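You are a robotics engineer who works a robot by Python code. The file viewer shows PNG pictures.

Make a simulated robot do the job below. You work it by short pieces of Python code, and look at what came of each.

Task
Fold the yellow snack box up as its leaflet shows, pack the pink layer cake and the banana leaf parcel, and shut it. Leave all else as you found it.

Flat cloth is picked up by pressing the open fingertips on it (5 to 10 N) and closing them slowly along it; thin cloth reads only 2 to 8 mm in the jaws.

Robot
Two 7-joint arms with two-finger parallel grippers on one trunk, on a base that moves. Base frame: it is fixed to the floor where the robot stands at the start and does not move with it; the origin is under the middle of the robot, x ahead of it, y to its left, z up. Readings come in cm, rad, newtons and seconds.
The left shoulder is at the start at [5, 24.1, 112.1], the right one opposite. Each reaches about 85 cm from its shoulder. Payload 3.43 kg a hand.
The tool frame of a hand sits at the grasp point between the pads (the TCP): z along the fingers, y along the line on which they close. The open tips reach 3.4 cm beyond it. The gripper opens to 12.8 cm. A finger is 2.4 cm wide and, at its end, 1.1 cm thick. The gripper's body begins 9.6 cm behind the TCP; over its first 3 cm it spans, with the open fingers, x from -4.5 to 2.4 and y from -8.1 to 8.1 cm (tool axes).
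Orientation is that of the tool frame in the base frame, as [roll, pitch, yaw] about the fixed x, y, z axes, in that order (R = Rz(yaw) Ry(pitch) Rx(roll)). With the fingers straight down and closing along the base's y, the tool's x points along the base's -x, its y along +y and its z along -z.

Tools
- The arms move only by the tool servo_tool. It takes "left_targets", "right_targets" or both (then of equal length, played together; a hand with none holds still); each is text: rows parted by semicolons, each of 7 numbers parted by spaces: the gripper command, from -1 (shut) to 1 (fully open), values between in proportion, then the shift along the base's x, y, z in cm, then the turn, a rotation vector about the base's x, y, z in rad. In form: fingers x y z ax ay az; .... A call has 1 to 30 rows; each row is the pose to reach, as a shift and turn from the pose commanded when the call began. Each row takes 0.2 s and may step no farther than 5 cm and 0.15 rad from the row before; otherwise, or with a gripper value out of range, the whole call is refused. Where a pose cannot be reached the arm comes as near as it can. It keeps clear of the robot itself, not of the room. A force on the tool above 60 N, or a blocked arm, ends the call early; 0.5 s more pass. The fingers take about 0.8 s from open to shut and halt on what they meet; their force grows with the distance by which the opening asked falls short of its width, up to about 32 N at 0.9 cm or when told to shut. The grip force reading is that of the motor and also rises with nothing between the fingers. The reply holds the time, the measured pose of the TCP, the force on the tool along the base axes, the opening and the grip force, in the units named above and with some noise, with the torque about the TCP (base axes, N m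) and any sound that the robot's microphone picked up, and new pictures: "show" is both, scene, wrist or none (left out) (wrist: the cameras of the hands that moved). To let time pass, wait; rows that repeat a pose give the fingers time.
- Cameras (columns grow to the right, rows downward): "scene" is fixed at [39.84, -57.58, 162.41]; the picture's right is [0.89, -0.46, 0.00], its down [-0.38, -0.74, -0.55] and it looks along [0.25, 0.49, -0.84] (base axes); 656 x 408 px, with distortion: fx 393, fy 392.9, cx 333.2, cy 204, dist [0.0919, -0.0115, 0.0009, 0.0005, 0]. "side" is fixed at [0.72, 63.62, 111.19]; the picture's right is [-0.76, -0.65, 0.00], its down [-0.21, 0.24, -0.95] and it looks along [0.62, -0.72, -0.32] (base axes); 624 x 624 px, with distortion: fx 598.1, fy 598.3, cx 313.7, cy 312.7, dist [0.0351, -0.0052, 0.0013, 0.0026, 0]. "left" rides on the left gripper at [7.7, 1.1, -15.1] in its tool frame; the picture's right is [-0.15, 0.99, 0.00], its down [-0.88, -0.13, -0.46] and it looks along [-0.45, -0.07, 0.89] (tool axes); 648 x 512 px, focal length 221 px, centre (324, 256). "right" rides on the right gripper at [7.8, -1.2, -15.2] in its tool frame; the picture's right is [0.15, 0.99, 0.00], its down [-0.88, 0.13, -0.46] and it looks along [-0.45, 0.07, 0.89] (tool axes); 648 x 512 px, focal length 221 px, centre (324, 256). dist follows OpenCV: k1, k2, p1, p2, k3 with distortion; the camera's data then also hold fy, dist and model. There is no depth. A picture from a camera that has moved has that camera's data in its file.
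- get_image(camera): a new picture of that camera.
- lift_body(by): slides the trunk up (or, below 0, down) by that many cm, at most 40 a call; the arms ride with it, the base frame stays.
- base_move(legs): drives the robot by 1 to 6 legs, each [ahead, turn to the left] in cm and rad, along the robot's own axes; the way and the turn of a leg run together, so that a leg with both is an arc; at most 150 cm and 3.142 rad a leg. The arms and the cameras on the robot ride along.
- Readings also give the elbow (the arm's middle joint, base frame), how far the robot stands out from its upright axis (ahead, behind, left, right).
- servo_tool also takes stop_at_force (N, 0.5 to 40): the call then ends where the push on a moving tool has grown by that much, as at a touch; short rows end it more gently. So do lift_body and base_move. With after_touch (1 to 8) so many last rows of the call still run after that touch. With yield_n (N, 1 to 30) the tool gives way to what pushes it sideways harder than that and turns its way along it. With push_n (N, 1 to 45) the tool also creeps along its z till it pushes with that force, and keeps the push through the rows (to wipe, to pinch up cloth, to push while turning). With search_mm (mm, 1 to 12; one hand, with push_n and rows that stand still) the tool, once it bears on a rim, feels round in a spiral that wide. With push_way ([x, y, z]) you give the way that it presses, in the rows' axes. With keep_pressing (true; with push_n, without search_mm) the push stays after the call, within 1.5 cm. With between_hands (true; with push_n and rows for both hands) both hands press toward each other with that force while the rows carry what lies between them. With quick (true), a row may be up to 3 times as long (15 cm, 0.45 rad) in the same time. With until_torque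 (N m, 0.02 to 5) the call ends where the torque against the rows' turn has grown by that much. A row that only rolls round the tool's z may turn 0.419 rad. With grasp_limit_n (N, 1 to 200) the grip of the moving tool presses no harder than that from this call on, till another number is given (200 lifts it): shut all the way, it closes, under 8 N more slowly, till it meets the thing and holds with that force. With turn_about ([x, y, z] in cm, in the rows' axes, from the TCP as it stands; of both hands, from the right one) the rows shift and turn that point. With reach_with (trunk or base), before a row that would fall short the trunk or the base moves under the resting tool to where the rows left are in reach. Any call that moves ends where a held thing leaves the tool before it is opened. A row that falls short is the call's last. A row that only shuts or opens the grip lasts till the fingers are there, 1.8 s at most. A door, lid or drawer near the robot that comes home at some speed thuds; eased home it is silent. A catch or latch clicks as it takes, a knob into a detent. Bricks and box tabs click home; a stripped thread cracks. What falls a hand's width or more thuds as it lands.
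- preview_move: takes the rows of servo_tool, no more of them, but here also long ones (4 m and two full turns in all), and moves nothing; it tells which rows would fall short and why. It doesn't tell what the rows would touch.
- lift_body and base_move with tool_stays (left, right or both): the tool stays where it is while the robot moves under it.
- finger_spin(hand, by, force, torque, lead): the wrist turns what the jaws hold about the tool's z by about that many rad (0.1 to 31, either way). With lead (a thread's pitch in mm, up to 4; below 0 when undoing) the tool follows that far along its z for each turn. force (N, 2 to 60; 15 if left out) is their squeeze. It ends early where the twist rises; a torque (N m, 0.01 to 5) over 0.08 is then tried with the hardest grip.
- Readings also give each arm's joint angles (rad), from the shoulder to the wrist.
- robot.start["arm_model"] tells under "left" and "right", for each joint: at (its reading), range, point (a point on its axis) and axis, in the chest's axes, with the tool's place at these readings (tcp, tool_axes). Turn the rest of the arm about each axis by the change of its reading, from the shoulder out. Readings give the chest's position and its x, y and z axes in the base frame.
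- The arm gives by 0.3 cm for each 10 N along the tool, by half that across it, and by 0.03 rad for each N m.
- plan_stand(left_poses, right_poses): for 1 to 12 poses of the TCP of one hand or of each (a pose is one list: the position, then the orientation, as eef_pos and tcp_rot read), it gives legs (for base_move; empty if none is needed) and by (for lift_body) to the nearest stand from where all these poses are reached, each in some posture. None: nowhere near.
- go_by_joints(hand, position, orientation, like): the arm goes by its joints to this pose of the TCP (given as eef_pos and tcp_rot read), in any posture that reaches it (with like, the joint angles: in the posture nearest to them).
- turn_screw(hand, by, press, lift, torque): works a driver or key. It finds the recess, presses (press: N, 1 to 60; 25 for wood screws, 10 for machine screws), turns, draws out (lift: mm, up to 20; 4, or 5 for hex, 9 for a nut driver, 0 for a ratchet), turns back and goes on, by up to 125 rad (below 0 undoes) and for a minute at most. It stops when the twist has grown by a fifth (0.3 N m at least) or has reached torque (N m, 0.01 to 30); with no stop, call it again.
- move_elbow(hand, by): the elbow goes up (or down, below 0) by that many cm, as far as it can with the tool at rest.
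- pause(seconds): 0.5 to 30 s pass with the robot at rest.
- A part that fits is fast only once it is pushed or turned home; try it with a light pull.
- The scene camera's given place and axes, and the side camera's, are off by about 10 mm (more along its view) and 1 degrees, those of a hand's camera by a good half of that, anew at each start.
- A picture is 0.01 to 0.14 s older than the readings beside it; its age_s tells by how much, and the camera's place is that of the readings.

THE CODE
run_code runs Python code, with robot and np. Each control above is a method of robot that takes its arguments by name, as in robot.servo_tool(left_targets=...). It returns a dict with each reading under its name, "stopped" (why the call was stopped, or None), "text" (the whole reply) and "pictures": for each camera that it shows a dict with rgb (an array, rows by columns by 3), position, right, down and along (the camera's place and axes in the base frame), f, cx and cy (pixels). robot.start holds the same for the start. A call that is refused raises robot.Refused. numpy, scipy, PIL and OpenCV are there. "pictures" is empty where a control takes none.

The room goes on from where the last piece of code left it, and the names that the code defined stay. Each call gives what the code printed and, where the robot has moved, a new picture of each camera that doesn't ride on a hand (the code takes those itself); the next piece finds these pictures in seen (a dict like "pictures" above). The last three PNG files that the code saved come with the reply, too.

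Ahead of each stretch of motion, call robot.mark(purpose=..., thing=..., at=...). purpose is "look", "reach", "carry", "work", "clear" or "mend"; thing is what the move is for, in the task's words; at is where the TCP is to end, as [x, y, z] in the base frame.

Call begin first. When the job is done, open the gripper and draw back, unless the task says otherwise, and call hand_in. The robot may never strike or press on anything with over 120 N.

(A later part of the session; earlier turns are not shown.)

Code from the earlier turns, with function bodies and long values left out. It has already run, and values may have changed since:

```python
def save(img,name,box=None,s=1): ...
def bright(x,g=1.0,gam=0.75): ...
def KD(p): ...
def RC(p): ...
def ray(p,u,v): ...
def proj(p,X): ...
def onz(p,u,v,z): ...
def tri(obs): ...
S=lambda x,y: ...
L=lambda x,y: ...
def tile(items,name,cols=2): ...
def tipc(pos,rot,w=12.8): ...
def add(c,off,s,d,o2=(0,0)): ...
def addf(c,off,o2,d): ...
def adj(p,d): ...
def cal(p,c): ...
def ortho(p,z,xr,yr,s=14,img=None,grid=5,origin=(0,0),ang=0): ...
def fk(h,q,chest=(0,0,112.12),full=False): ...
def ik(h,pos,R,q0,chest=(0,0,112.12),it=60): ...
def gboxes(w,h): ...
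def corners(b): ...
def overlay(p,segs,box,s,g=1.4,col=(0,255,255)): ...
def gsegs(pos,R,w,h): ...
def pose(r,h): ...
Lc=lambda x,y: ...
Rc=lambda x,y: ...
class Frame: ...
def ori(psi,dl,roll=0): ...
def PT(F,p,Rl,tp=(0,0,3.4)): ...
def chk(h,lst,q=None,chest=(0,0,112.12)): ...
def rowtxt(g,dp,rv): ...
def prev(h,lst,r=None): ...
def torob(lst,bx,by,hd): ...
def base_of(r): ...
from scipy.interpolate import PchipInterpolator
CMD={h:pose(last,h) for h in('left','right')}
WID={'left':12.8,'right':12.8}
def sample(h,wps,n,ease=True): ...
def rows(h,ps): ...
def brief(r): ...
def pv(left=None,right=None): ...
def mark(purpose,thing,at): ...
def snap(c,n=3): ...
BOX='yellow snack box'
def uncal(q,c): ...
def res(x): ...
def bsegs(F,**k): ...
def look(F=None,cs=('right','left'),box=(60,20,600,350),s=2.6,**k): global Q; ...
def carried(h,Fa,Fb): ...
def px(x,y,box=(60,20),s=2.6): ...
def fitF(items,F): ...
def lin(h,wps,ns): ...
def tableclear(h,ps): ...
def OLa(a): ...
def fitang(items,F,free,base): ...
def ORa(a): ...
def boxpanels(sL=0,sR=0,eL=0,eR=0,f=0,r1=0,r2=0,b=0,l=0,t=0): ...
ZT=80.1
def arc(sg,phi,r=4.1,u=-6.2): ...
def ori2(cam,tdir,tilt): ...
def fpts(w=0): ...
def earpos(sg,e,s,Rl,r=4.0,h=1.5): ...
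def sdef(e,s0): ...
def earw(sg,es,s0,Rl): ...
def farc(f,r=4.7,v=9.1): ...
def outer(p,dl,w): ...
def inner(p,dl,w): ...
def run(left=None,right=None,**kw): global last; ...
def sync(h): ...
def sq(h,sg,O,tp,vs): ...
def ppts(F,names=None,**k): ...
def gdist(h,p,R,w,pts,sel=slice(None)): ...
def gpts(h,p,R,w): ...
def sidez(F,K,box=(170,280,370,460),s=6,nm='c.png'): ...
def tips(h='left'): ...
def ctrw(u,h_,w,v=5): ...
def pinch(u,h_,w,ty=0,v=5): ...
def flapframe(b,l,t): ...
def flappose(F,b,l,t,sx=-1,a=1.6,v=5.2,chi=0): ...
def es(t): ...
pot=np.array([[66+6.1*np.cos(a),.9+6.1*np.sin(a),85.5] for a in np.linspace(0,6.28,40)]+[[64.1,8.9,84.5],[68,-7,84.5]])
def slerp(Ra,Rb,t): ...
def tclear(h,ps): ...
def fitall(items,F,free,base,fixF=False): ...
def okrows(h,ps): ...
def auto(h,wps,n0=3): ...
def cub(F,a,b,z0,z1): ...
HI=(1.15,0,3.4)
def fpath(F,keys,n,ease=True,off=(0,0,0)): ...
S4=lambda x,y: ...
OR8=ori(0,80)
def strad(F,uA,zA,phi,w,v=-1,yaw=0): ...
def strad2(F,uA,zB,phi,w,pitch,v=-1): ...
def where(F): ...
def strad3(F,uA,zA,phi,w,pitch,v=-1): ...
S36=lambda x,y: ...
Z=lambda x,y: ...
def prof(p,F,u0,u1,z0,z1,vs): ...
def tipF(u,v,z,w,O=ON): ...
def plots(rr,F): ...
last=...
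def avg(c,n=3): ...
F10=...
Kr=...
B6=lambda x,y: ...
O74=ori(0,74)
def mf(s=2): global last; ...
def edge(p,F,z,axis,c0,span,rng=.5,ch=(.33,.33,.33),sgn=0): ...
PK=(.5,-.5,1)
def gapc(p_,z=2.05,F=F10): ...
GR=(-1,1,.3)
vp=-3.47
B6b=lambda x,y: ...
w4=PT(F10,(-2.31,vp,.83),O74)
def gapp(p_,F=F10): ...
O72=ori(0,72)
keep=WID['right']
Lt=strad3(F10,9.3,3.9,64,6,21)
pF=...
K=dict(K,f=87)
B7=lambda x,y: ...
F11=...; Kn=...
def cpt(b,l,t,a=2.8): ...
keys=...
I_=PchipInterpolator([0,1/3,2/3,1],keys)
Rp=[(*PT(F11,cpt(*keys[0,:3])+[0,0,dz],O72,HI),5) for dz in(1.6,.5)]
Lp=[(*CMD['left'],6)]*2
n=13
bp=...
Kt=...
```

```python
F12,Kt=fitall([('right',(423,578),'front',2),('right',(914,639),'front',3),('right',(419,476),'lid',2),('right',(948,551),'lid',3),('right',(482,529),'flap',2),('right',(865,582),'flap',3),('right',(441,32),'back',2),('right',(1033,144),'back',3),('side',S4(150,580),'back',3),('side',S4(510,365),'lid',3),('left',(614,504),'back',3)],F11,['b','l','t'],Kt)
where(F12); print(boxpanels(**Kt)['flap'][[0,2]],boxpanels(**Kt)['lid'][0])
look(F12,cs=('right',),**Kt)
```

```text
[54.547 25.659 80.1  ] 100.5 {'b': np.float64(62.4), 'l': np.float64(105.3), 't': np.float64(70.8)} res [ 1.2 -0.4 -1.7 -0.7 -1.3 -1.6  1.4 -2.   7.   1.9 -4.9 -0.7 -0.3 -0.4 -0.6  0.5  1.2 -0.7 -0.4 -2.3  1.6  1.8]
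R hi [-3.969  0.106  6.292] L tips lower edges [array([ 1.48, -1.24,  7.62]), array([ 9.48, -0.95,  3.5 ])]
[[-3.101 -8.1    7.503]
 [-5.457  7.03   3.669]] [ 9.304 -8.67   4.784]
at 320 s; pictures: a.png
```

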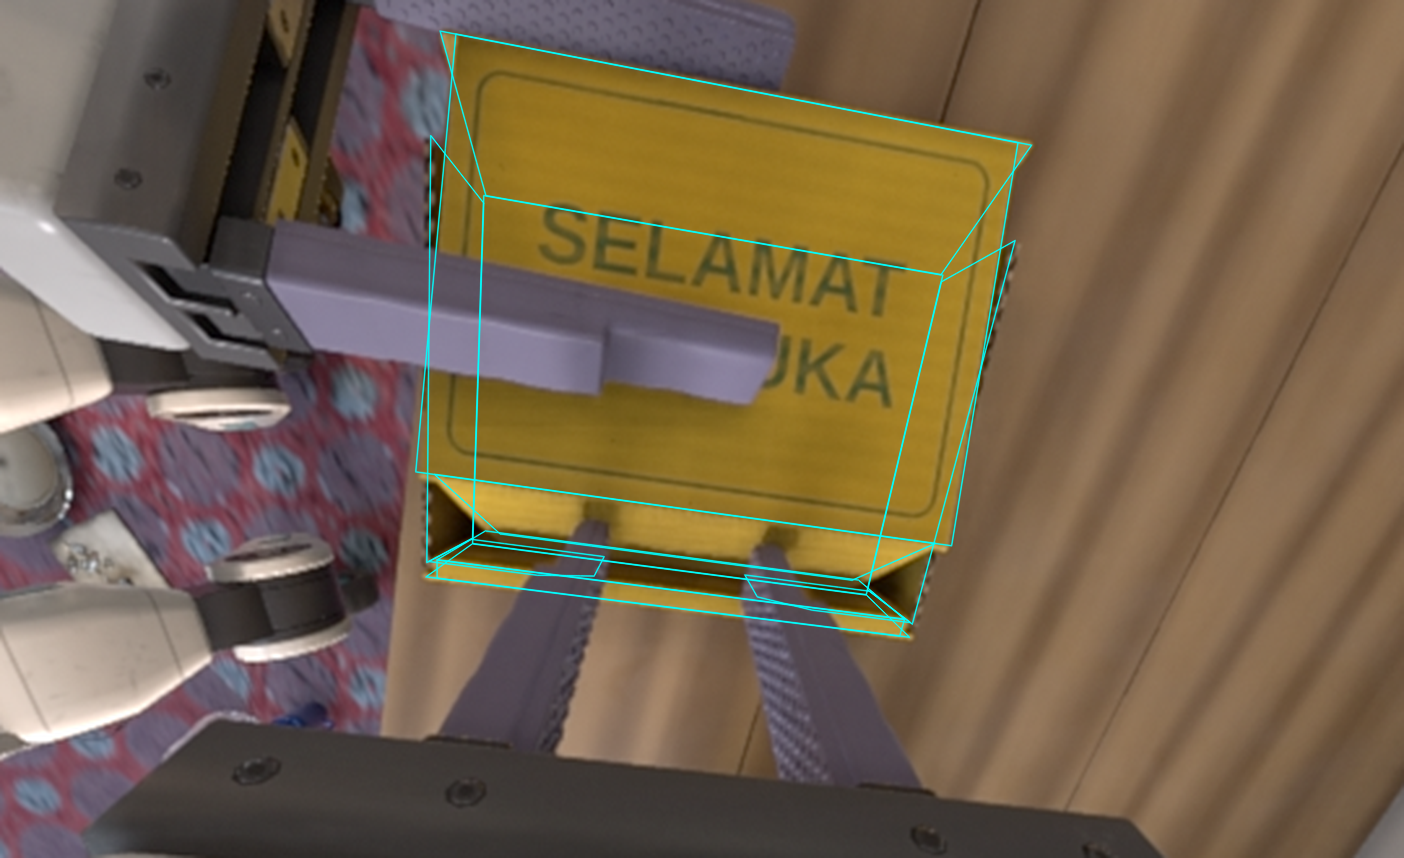

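```python
Lp=sample('left',[strad2(F12,9.05,7.1,18,10.6,5)],4)
pr,Rr=CMD['right']
Rp=[(pr,Rr,5)]*4+sample('right',[(*PT(F12,(-5.2,.2,6.5),OR8,HI),5.3),(*PT(F12,(-7.2,.4,6.5),OR8,HI),6),(*PT(F12,(-8.0,.5,5.5),OR8,HI),7),(*PT(F12,(-7.6,.5,3.8),OR8,HI),7),(*PT(F12,(-7.05,.5,3.5),OR8,HI),7)],10)
Lp+=[Lp[-1]]*10
print(tclear('left',Lp),min(gdist('right',*b,pot).min() for b in Rp))
if pv(Lp,Rp):
    mark('work',BOX,Rp[-1][0]); run(Lp,Rp); where(F12)
    save(overlay(snap('right',4),bsegs(F12,**Kt),(60,20,600,350),2.6,1.15),'b.png')
    if not last['stopped'] and np.linalg.norm(last['left_wrist_force'])<5:
        Lp=sample('left',[strad2(F12,6.9,7.05,15,10.8,6)],7)
        mark('work',BOX,Lp[-1][0]); run(Lp,stop_at_force=9); where(F12)
    Ku=dict(K,b=89,l=83,t=93); look(F12,cs=('right',),**Ku); sidez(F12,Ku,(0,220,330,480),4)
```

```text
2.02 8.2
preview: every row is in reach
left off by [ 0.01 -0.3  -0.12] 0.007 q [1.187, 0.541, -1.876, 1.82, -0.538, -1.175, -0.878]
right off by [ 0.2  -0.01 -0.19] 0.005 q [1.461, 0.314, -1.44, 1.138, -1.618, 1.466, -0.517]
time: 323.3
left_eef_pos: [51.41, 29.23, 86.88]
left_tcp_rot: [1.85, -1.24, 1.483]
left_wrist_force: [-0.1, 0.3, 0.6]
left_moment: [0.0, -0.01, -0.04]
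left_gripper_width: 10.66
left_gripper_force: 0.4
right_eef_pos: [55.85, 16.93, 86.56]
right_tcp_rot: [-3.138, -0.172, 1.75]
right_wrist_force: [0.6, -1.6, -0.3]
right_moment: [-0.04, 0.02, 0.03]
right_gripper_width: 7.05
right_gripper_force: 0.0
left joints allow a turn about the tool's z of: [2.618, -5.061]
right joints allow a turn about the tool's z of: [3.491, -2.443]
R hi [-7.106  0.309  3.307] L tips lower edges [array([-1.38, -0.97,  7.  ]), array([ 8.75, -0.72,  3.68])]
left off by [0.25 0.18 0.04] 0.007 q [1.196, 0.478, -1.871, 1.813, -0.48, -1.223, -0.967]
time: 325.2
left_eef_pos: [52.09, 27.37, 87.31]
left_tcp_rot: [1.947, -1.285, 1.396]
left_wrist_force: [-0.1, 4.3, 0.2]
left_moment: [0.04, -0.02, -0.01]
left_gripper_width: 10.7
left_gripper_force: 2.4
right_eef_pos: [55.86, 16.9, 86.52]
right_tcp_rot: [-3.14, -0.168, 1.754]
right_wrist_force: [1.0, -4.0, 0.1]
right_moment: [-0.15, -0.03, 0.17]
right_gripper_width: 7.06
right_gripper_force: 0.1
left joints allow a turn about the tool's z of: [2.618, -4.712]
R hi [-7.15   0.305  3.26 ] L tips lower edges [array([-3.33, -1.33,  7.11]), array([ 6.99, -0.99,  4.3 ])]
at 325 s; pictures: scene, side, b.png, a.png, c.png
```

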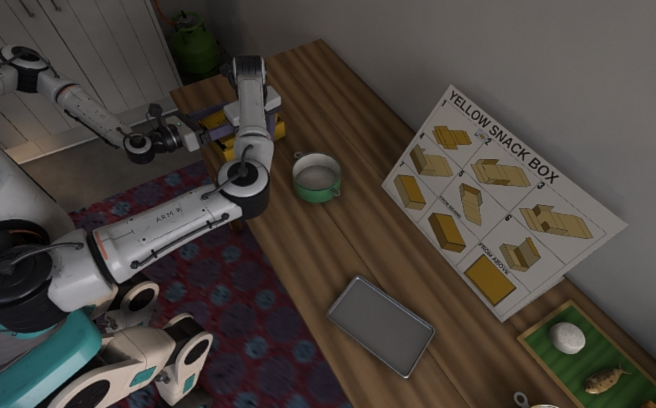

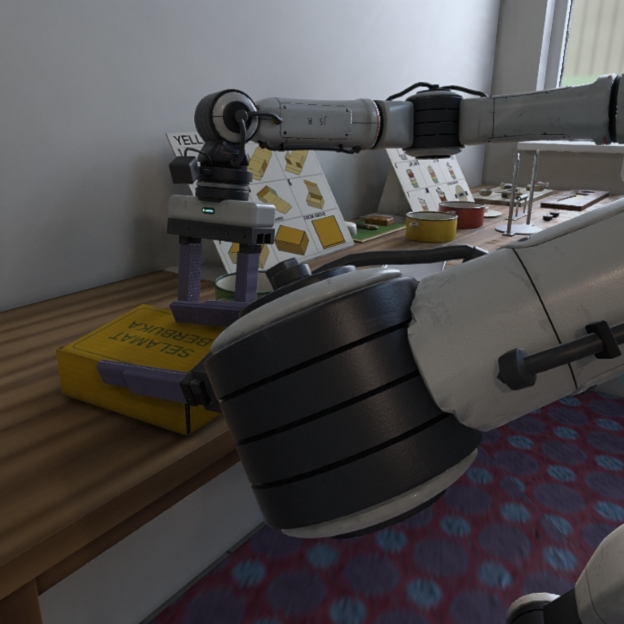

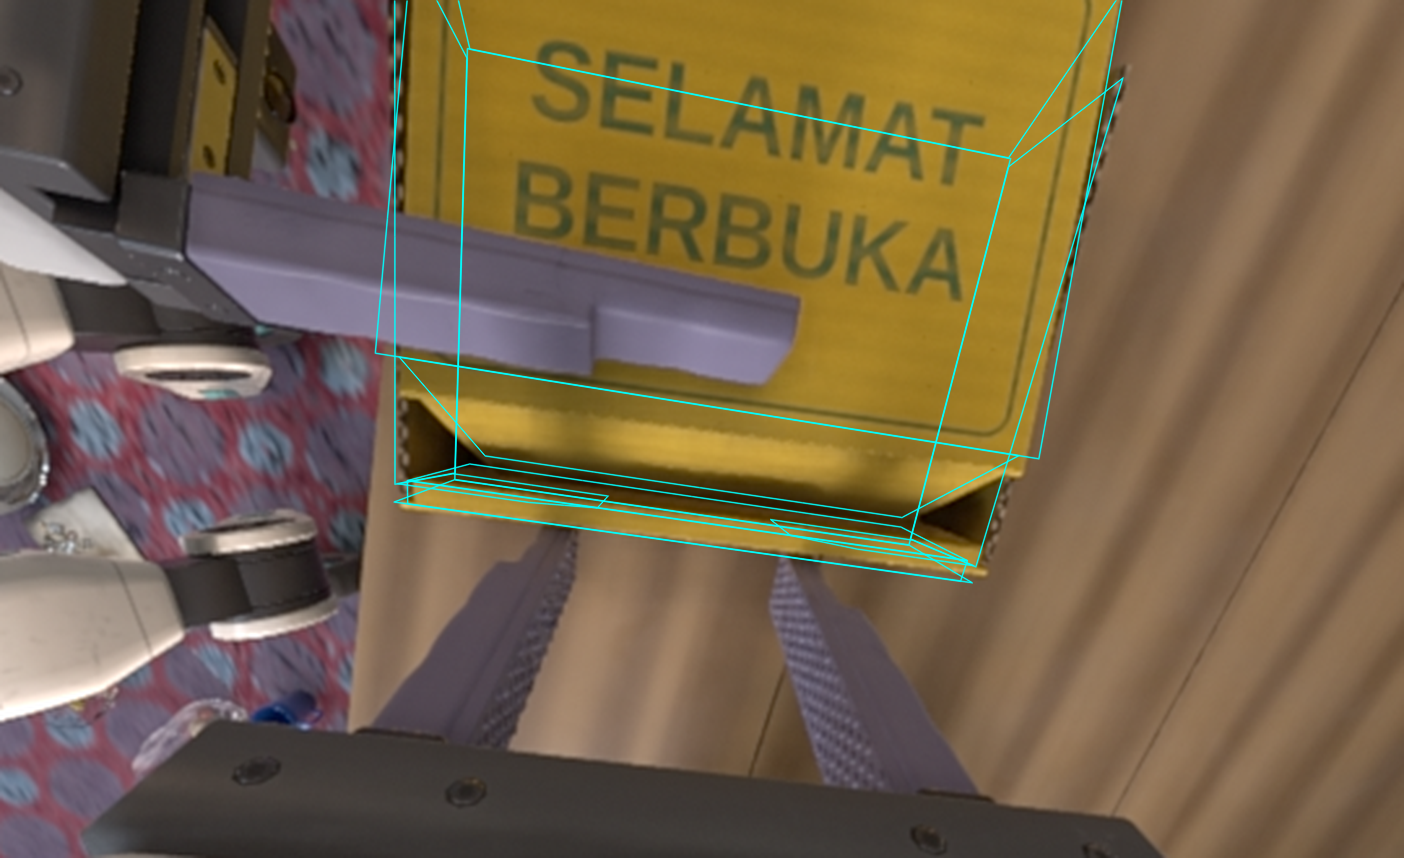

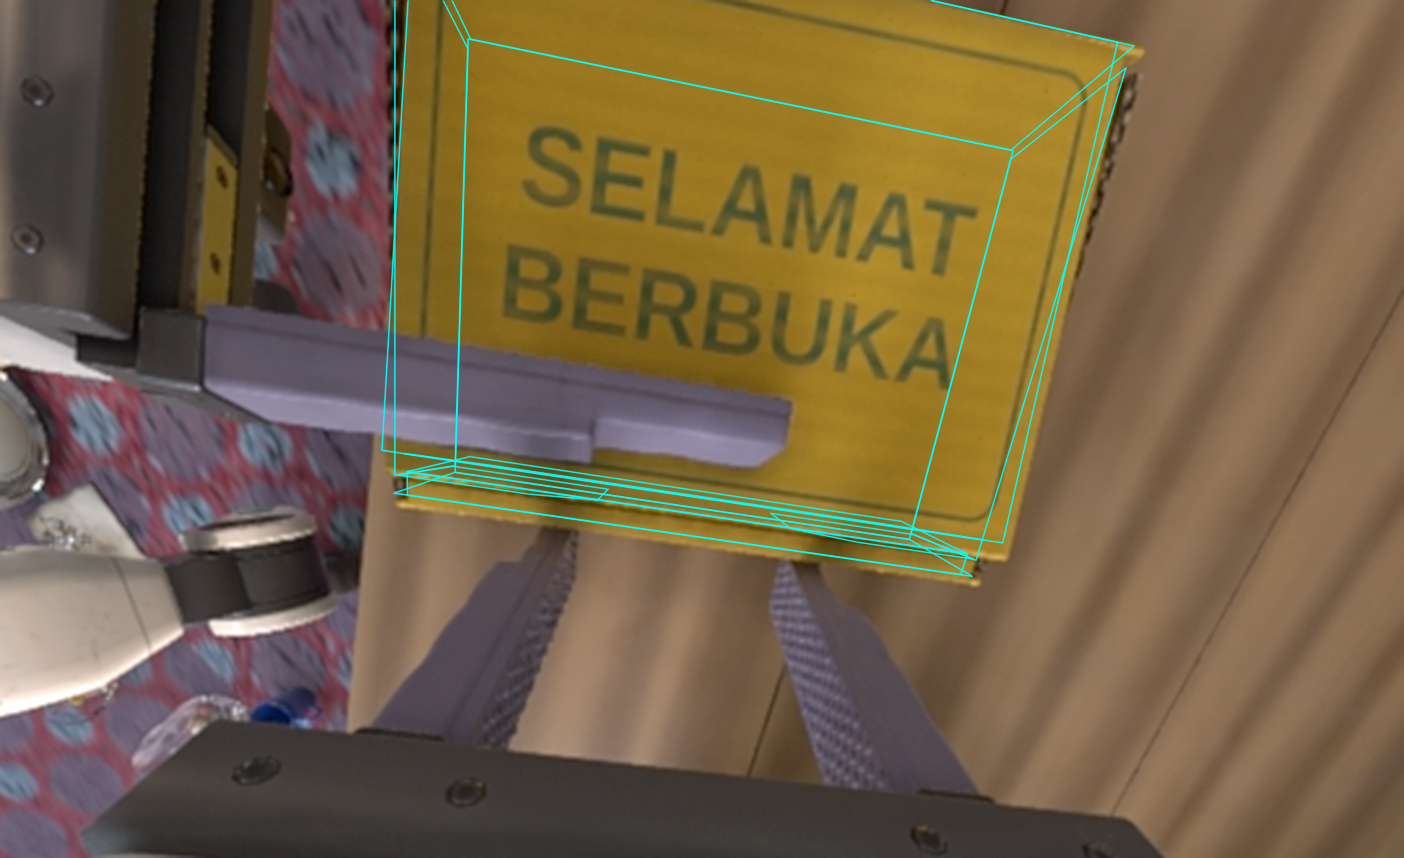

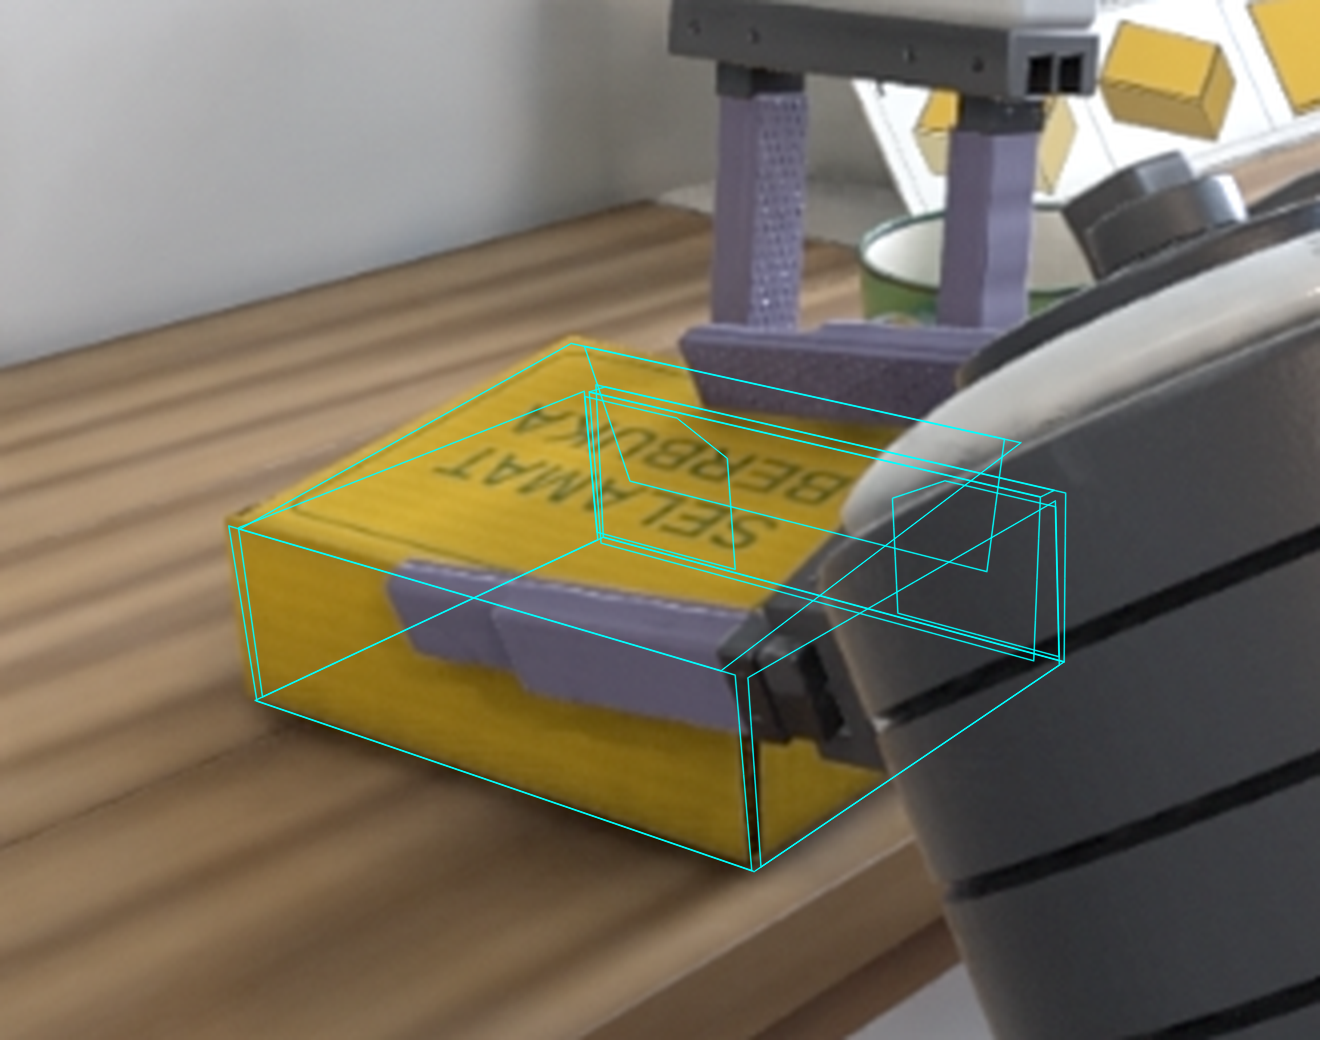

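```python
Lp=sample('left',[strad2(F12,6.85,5.45,7,10.8,7)],7,ease=False)
mark('work',BOX,Lp[-1][0]); run(Lp,stop_at_force=4); where(F12); mf(1.5)
KS=dict(K,b=90,l=90,t=90); look(F12,**KS); sidez(F12,KS,(0,220,330,480),4)
```

```text
left off by [0.12 0.38 0.79] 0.094 q [1.204, 0.471, -1.881, 1.812, -0.478, -1.229, -1.011]
time: 326.7
left_eef_pos: [52.03, 27.22, 87.28]
left_tcp_rot: [2.019, -1.335, 1.32]
left_wrist_force: [0.2, 2.7, 0.5]
left_moment: [0.04, -0.03, 0.01]
left_gripper_width: 10.67
left_gripper_force: 1.5
right_eef_pos: [55.83, 16.91, 86.62]
right_tcp_rot: [-3.141, -0.167, 1.753]
right_wrist_force: [-0.6, -0.9, 0.0]
right_moment: [-0.05, -0.05, 0.09]
right_gripper_width: 7.07
right_gripper_force: 0.0
left joints allow a turn about the tool's z of: [2.618, -4.712]
stopped in row 5 (left hand): the force on the tool changed by as much as was asked; the commanded pose now lies on the row's line, as far along as the tool got
R hi [-7.137  0.327  3.358] L tips lower edges [array([-3.46, -1.21,  6.79]), array([ 6.96, -0.94,  4.55])]
mean L [-0.35, 2.41, 0.45] R [0.29, -2.01, -0.11] | box axes L [ 2.43 -0.09  0.45] R [-2.03  0.08 -0.11]
at 328 s; pictures: scene, side, a.png, b.png, c.png
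```

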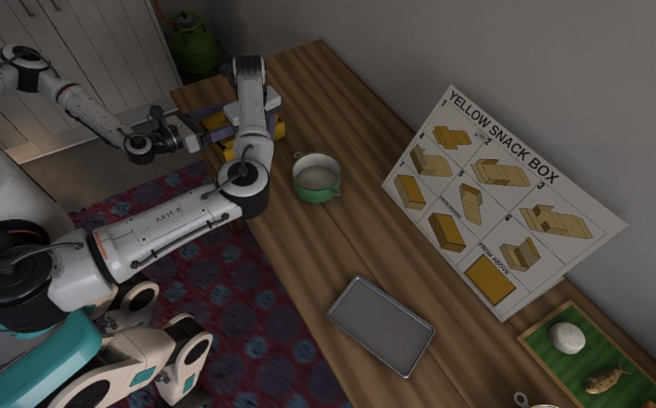

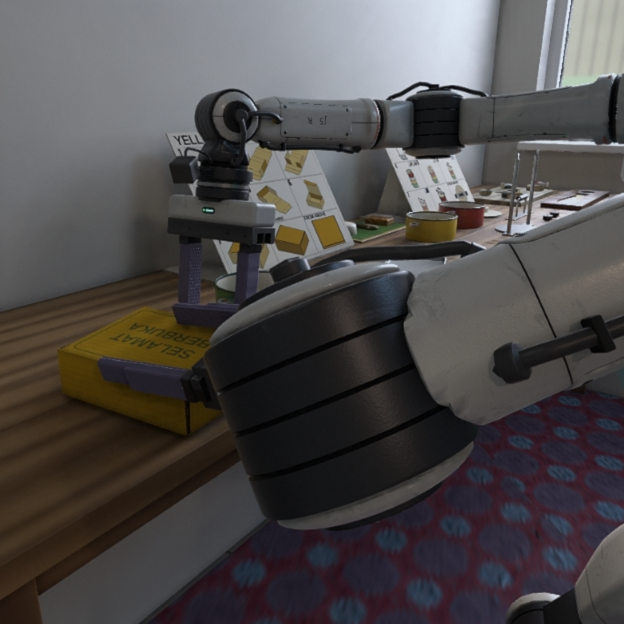

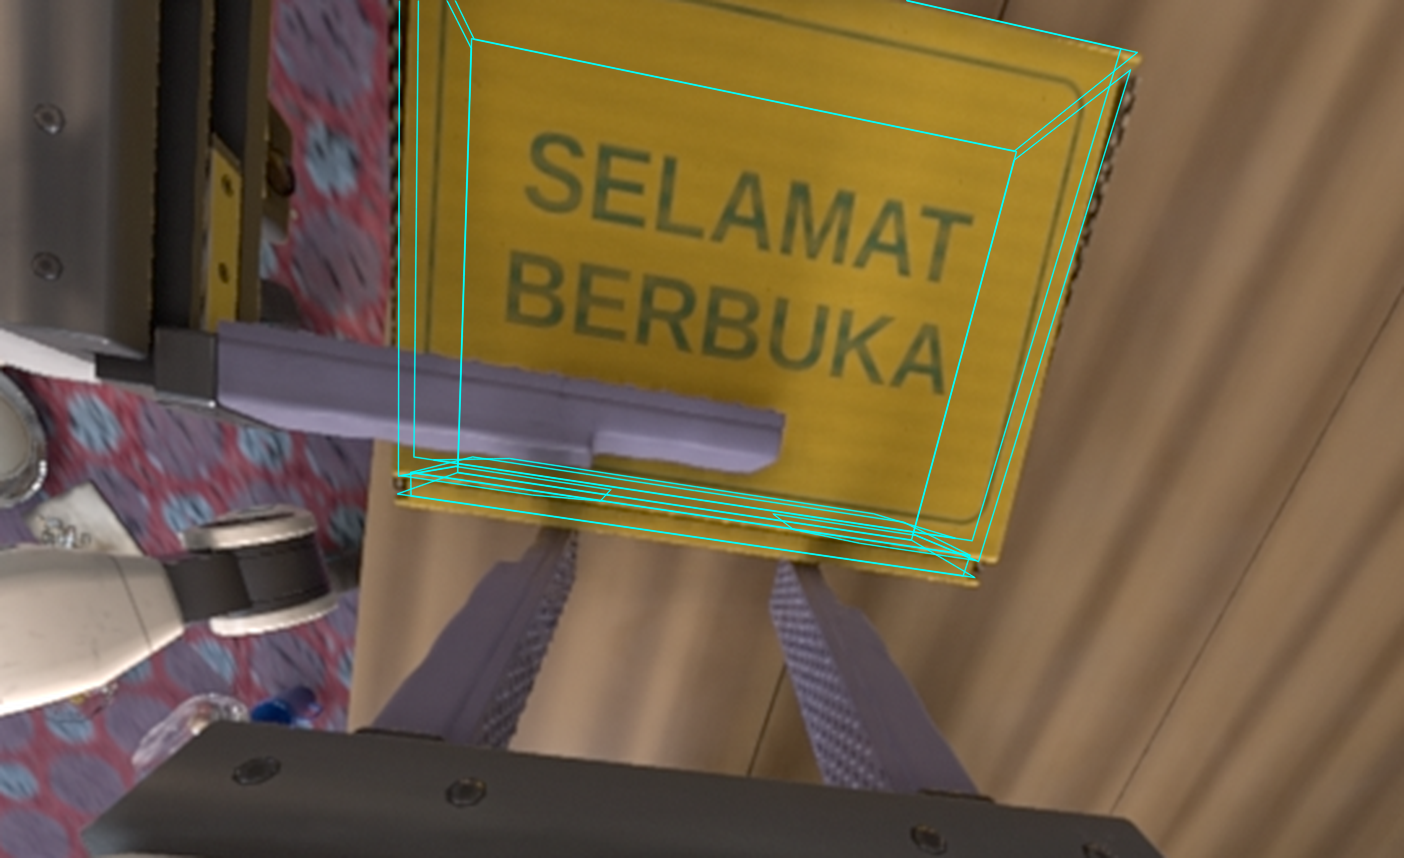

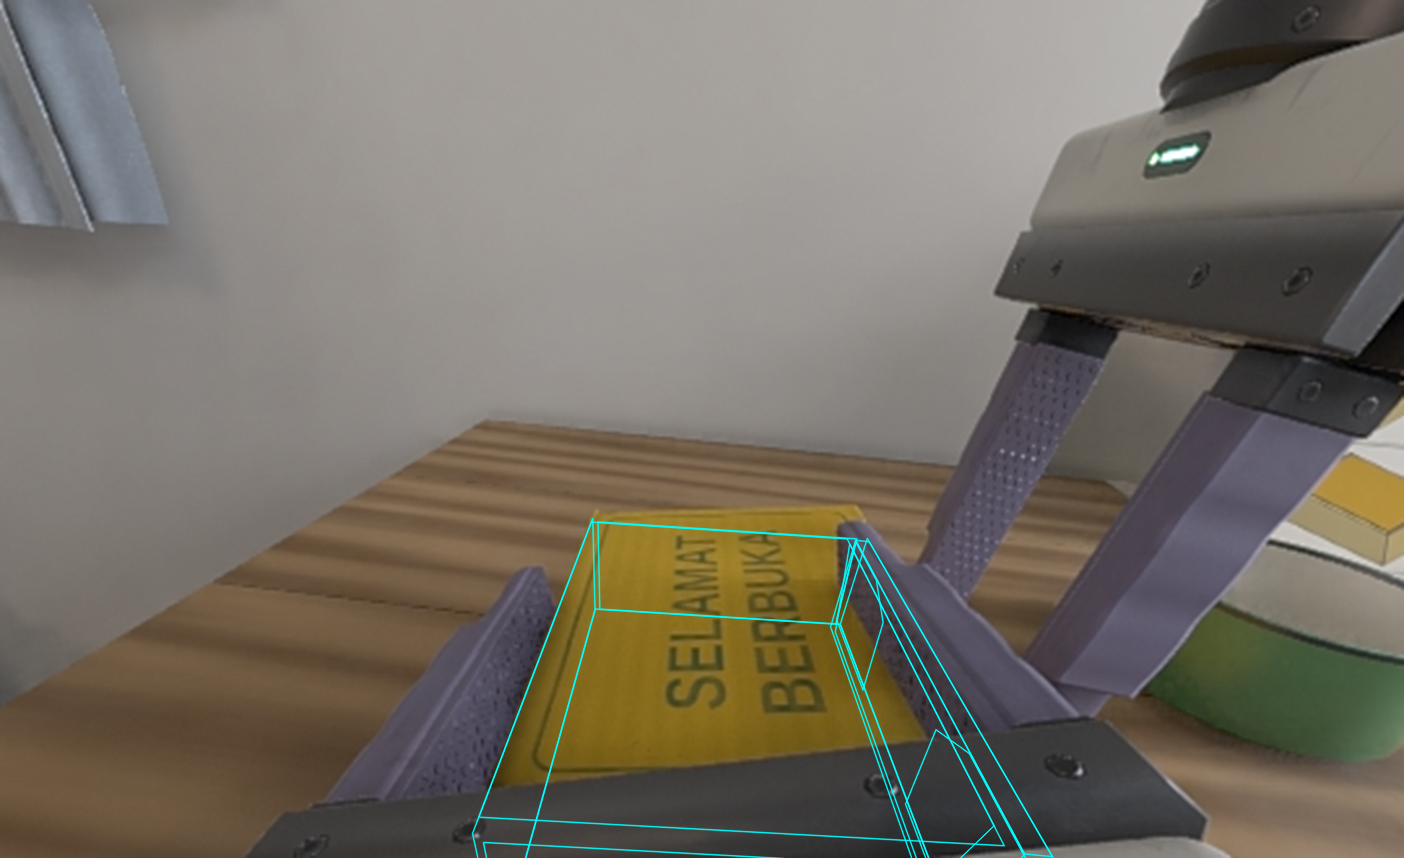

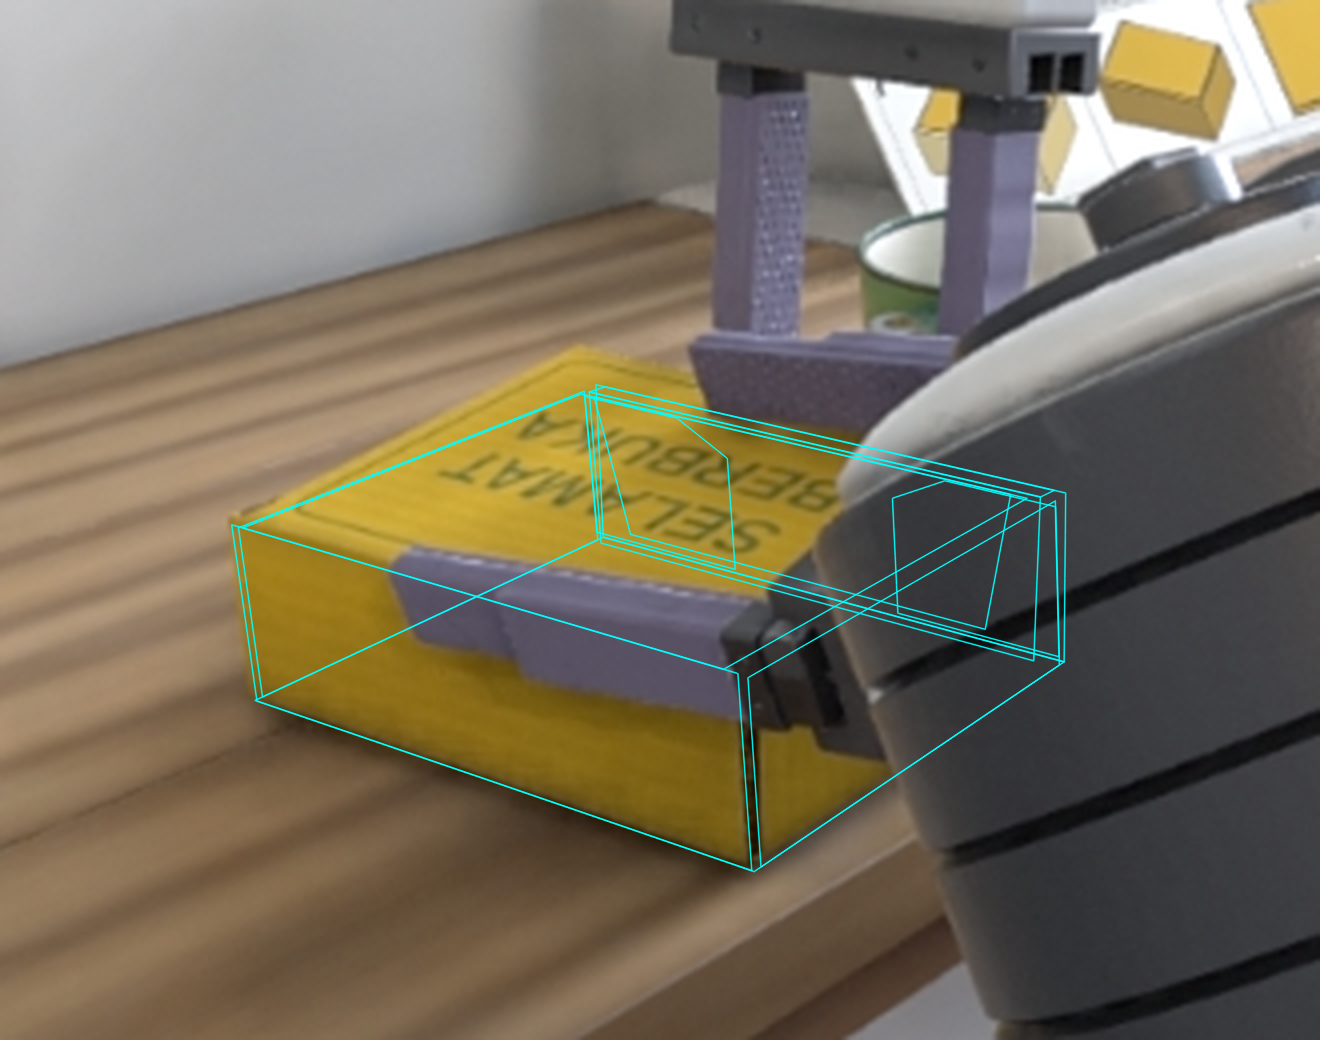

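```python
pG=snap('right',12)
save(overlay(pG,[],(380,25,520,260),5,1.7),'a.png')
save(overlay(pG,[],(190,160,300,235),12,1.7),'b.png')
for xy,z in[((1137,75),5.3),((980,586),5.35),((396,506),5.35),((1141,58),5.45)]:
    print(F12.l(onz(pG,*px(*xy),ZT+z)).round(2))
print(F12.l(pG['position']))
print('front outer',[edge(pG,F12,5.35,0,-7.3,s_,ch=(.5,.5,-1),sgn=1) for s_ in[(6,8.5),(-2,2),(-8.5,-6)]],'side rear end',edge(pG,F12,5.3,0,6.45,(-9.38,-9.28),.4))
```

```text
[ 6.42 -9.35  5.3 ]
[-7.31 -9.41  5.35]
[-7.43  9.2   5.35]
[ 6.68 -9.23  5.45]
[-4.059  1.445 23.212]
front outer [-7.36, -7.34, -7.33] side rear end 6.36
at 328 s; pictures: a.png, b.png
```

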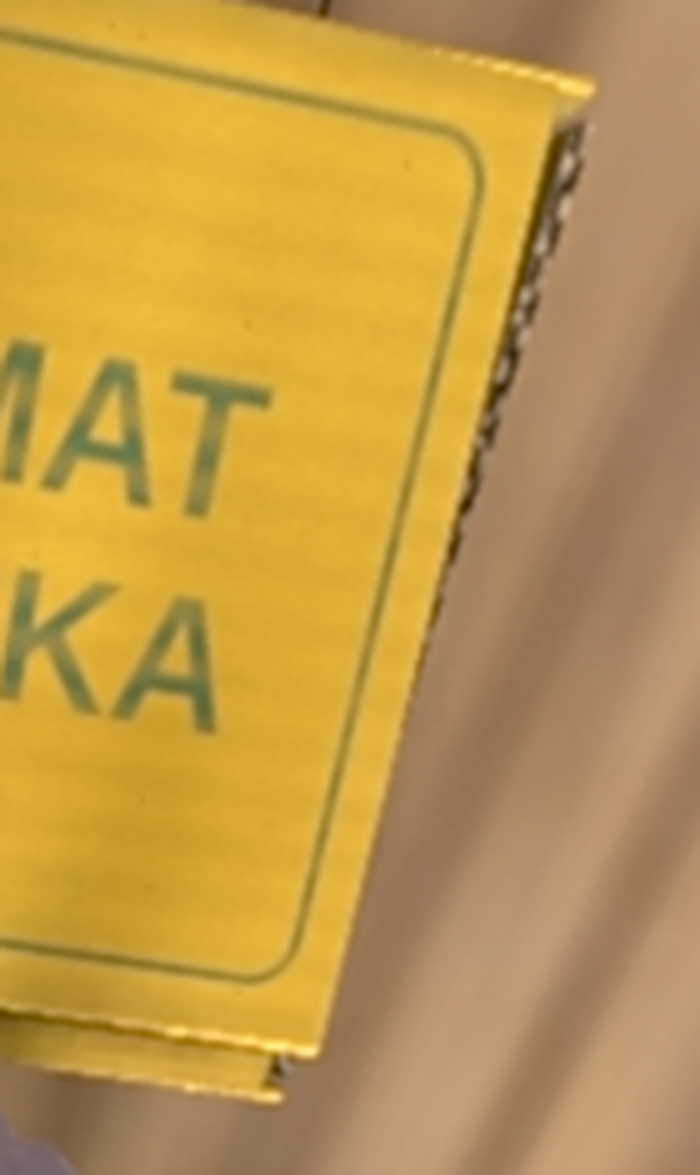

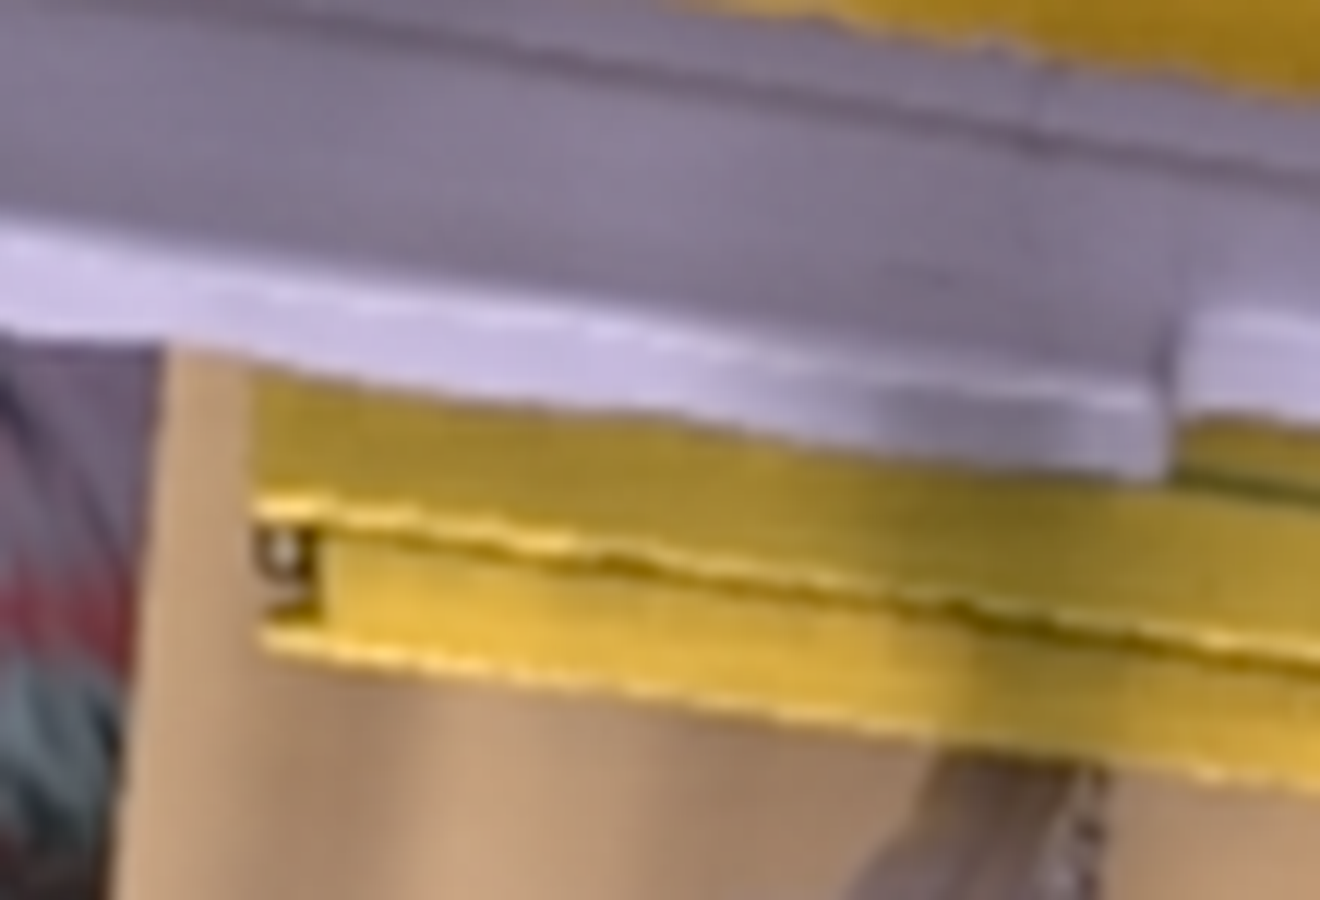

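```python
print('crease',[edge(pG,F12,6.85,0,-6.4,s_,.35,sgn=1) for s_ in[(6,8),(-2,2),(-8,-6)]])
sync('left')
wps=[strad2(F12,7.2,6.7,11.6,10.8,6.6),strad2(F12,7.2,5.45,4.9,10.8,7)]
Lp=sample('left',[wps[0]],2,ease=False); keep=CMD['left']; CMD['left']=Lp[-1][:2]; Lp+=sample('left',[wps[1]],9,ease=False); CMD['left']=keep
mark('work',BOX,Lp[-1][0]); run(Lp,stop_at_force=3.5); where(F12); mf(1.5)
look(F12,**KS); sidez(F12,KS,(0,220,330,480),4)
```

```text
crease [-6.29, -6.27, -6.26]
left off by [-0.05  0.26  0.6 ] 0.111 q [1.211, 0.482, -1.885, 1.824, -0.468, -1.223, -1.031]
time: 329.7
left_eef_pos: [51.81, 27.38, 87.29]
left_tcp_rot: [2.091, -1.346, 1.247]
left_wrist_force: [-0.6, 1.3, 2.1]
left_moment: [-0.12, -0.09, -0.07]
left_gripper_width: 10.66
left_gripper_force: 0.8
right_eef_pos: [55.81, 16.91, 86.63]
right_tcp_rot: [-3.141, -0.168, 1.752]
right_wrist_force: [-0.5, -2.1, 0.6]
right_moment: [-0.08, -0.02, 0.06]
right_gripper_width: 7.07
right_gripper_force: 0.1
left joints allow a turn about the tool's z of: [2.443, -4.712]
stopped in row 5 (left hand): the force on the tool changed by as much as was asked; the commanded pose now lies on the row's line, as far along as the tool got
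R hi [-7.131  0.345  3.37 ] L tips lower edges [array([-3.26, -1.  ,  6.67]), array([ 7.19, -0.74,  4.61])]
mean L [0.35, 2.08, 2.78] R [0.39, -1.61, -0.16] | box axes L [ 1.98 -0.72  2.78] R [-1.65 -0.09 -0.16]
at 331 s; pictures: scene, side, a.png, b.png, c.png
```

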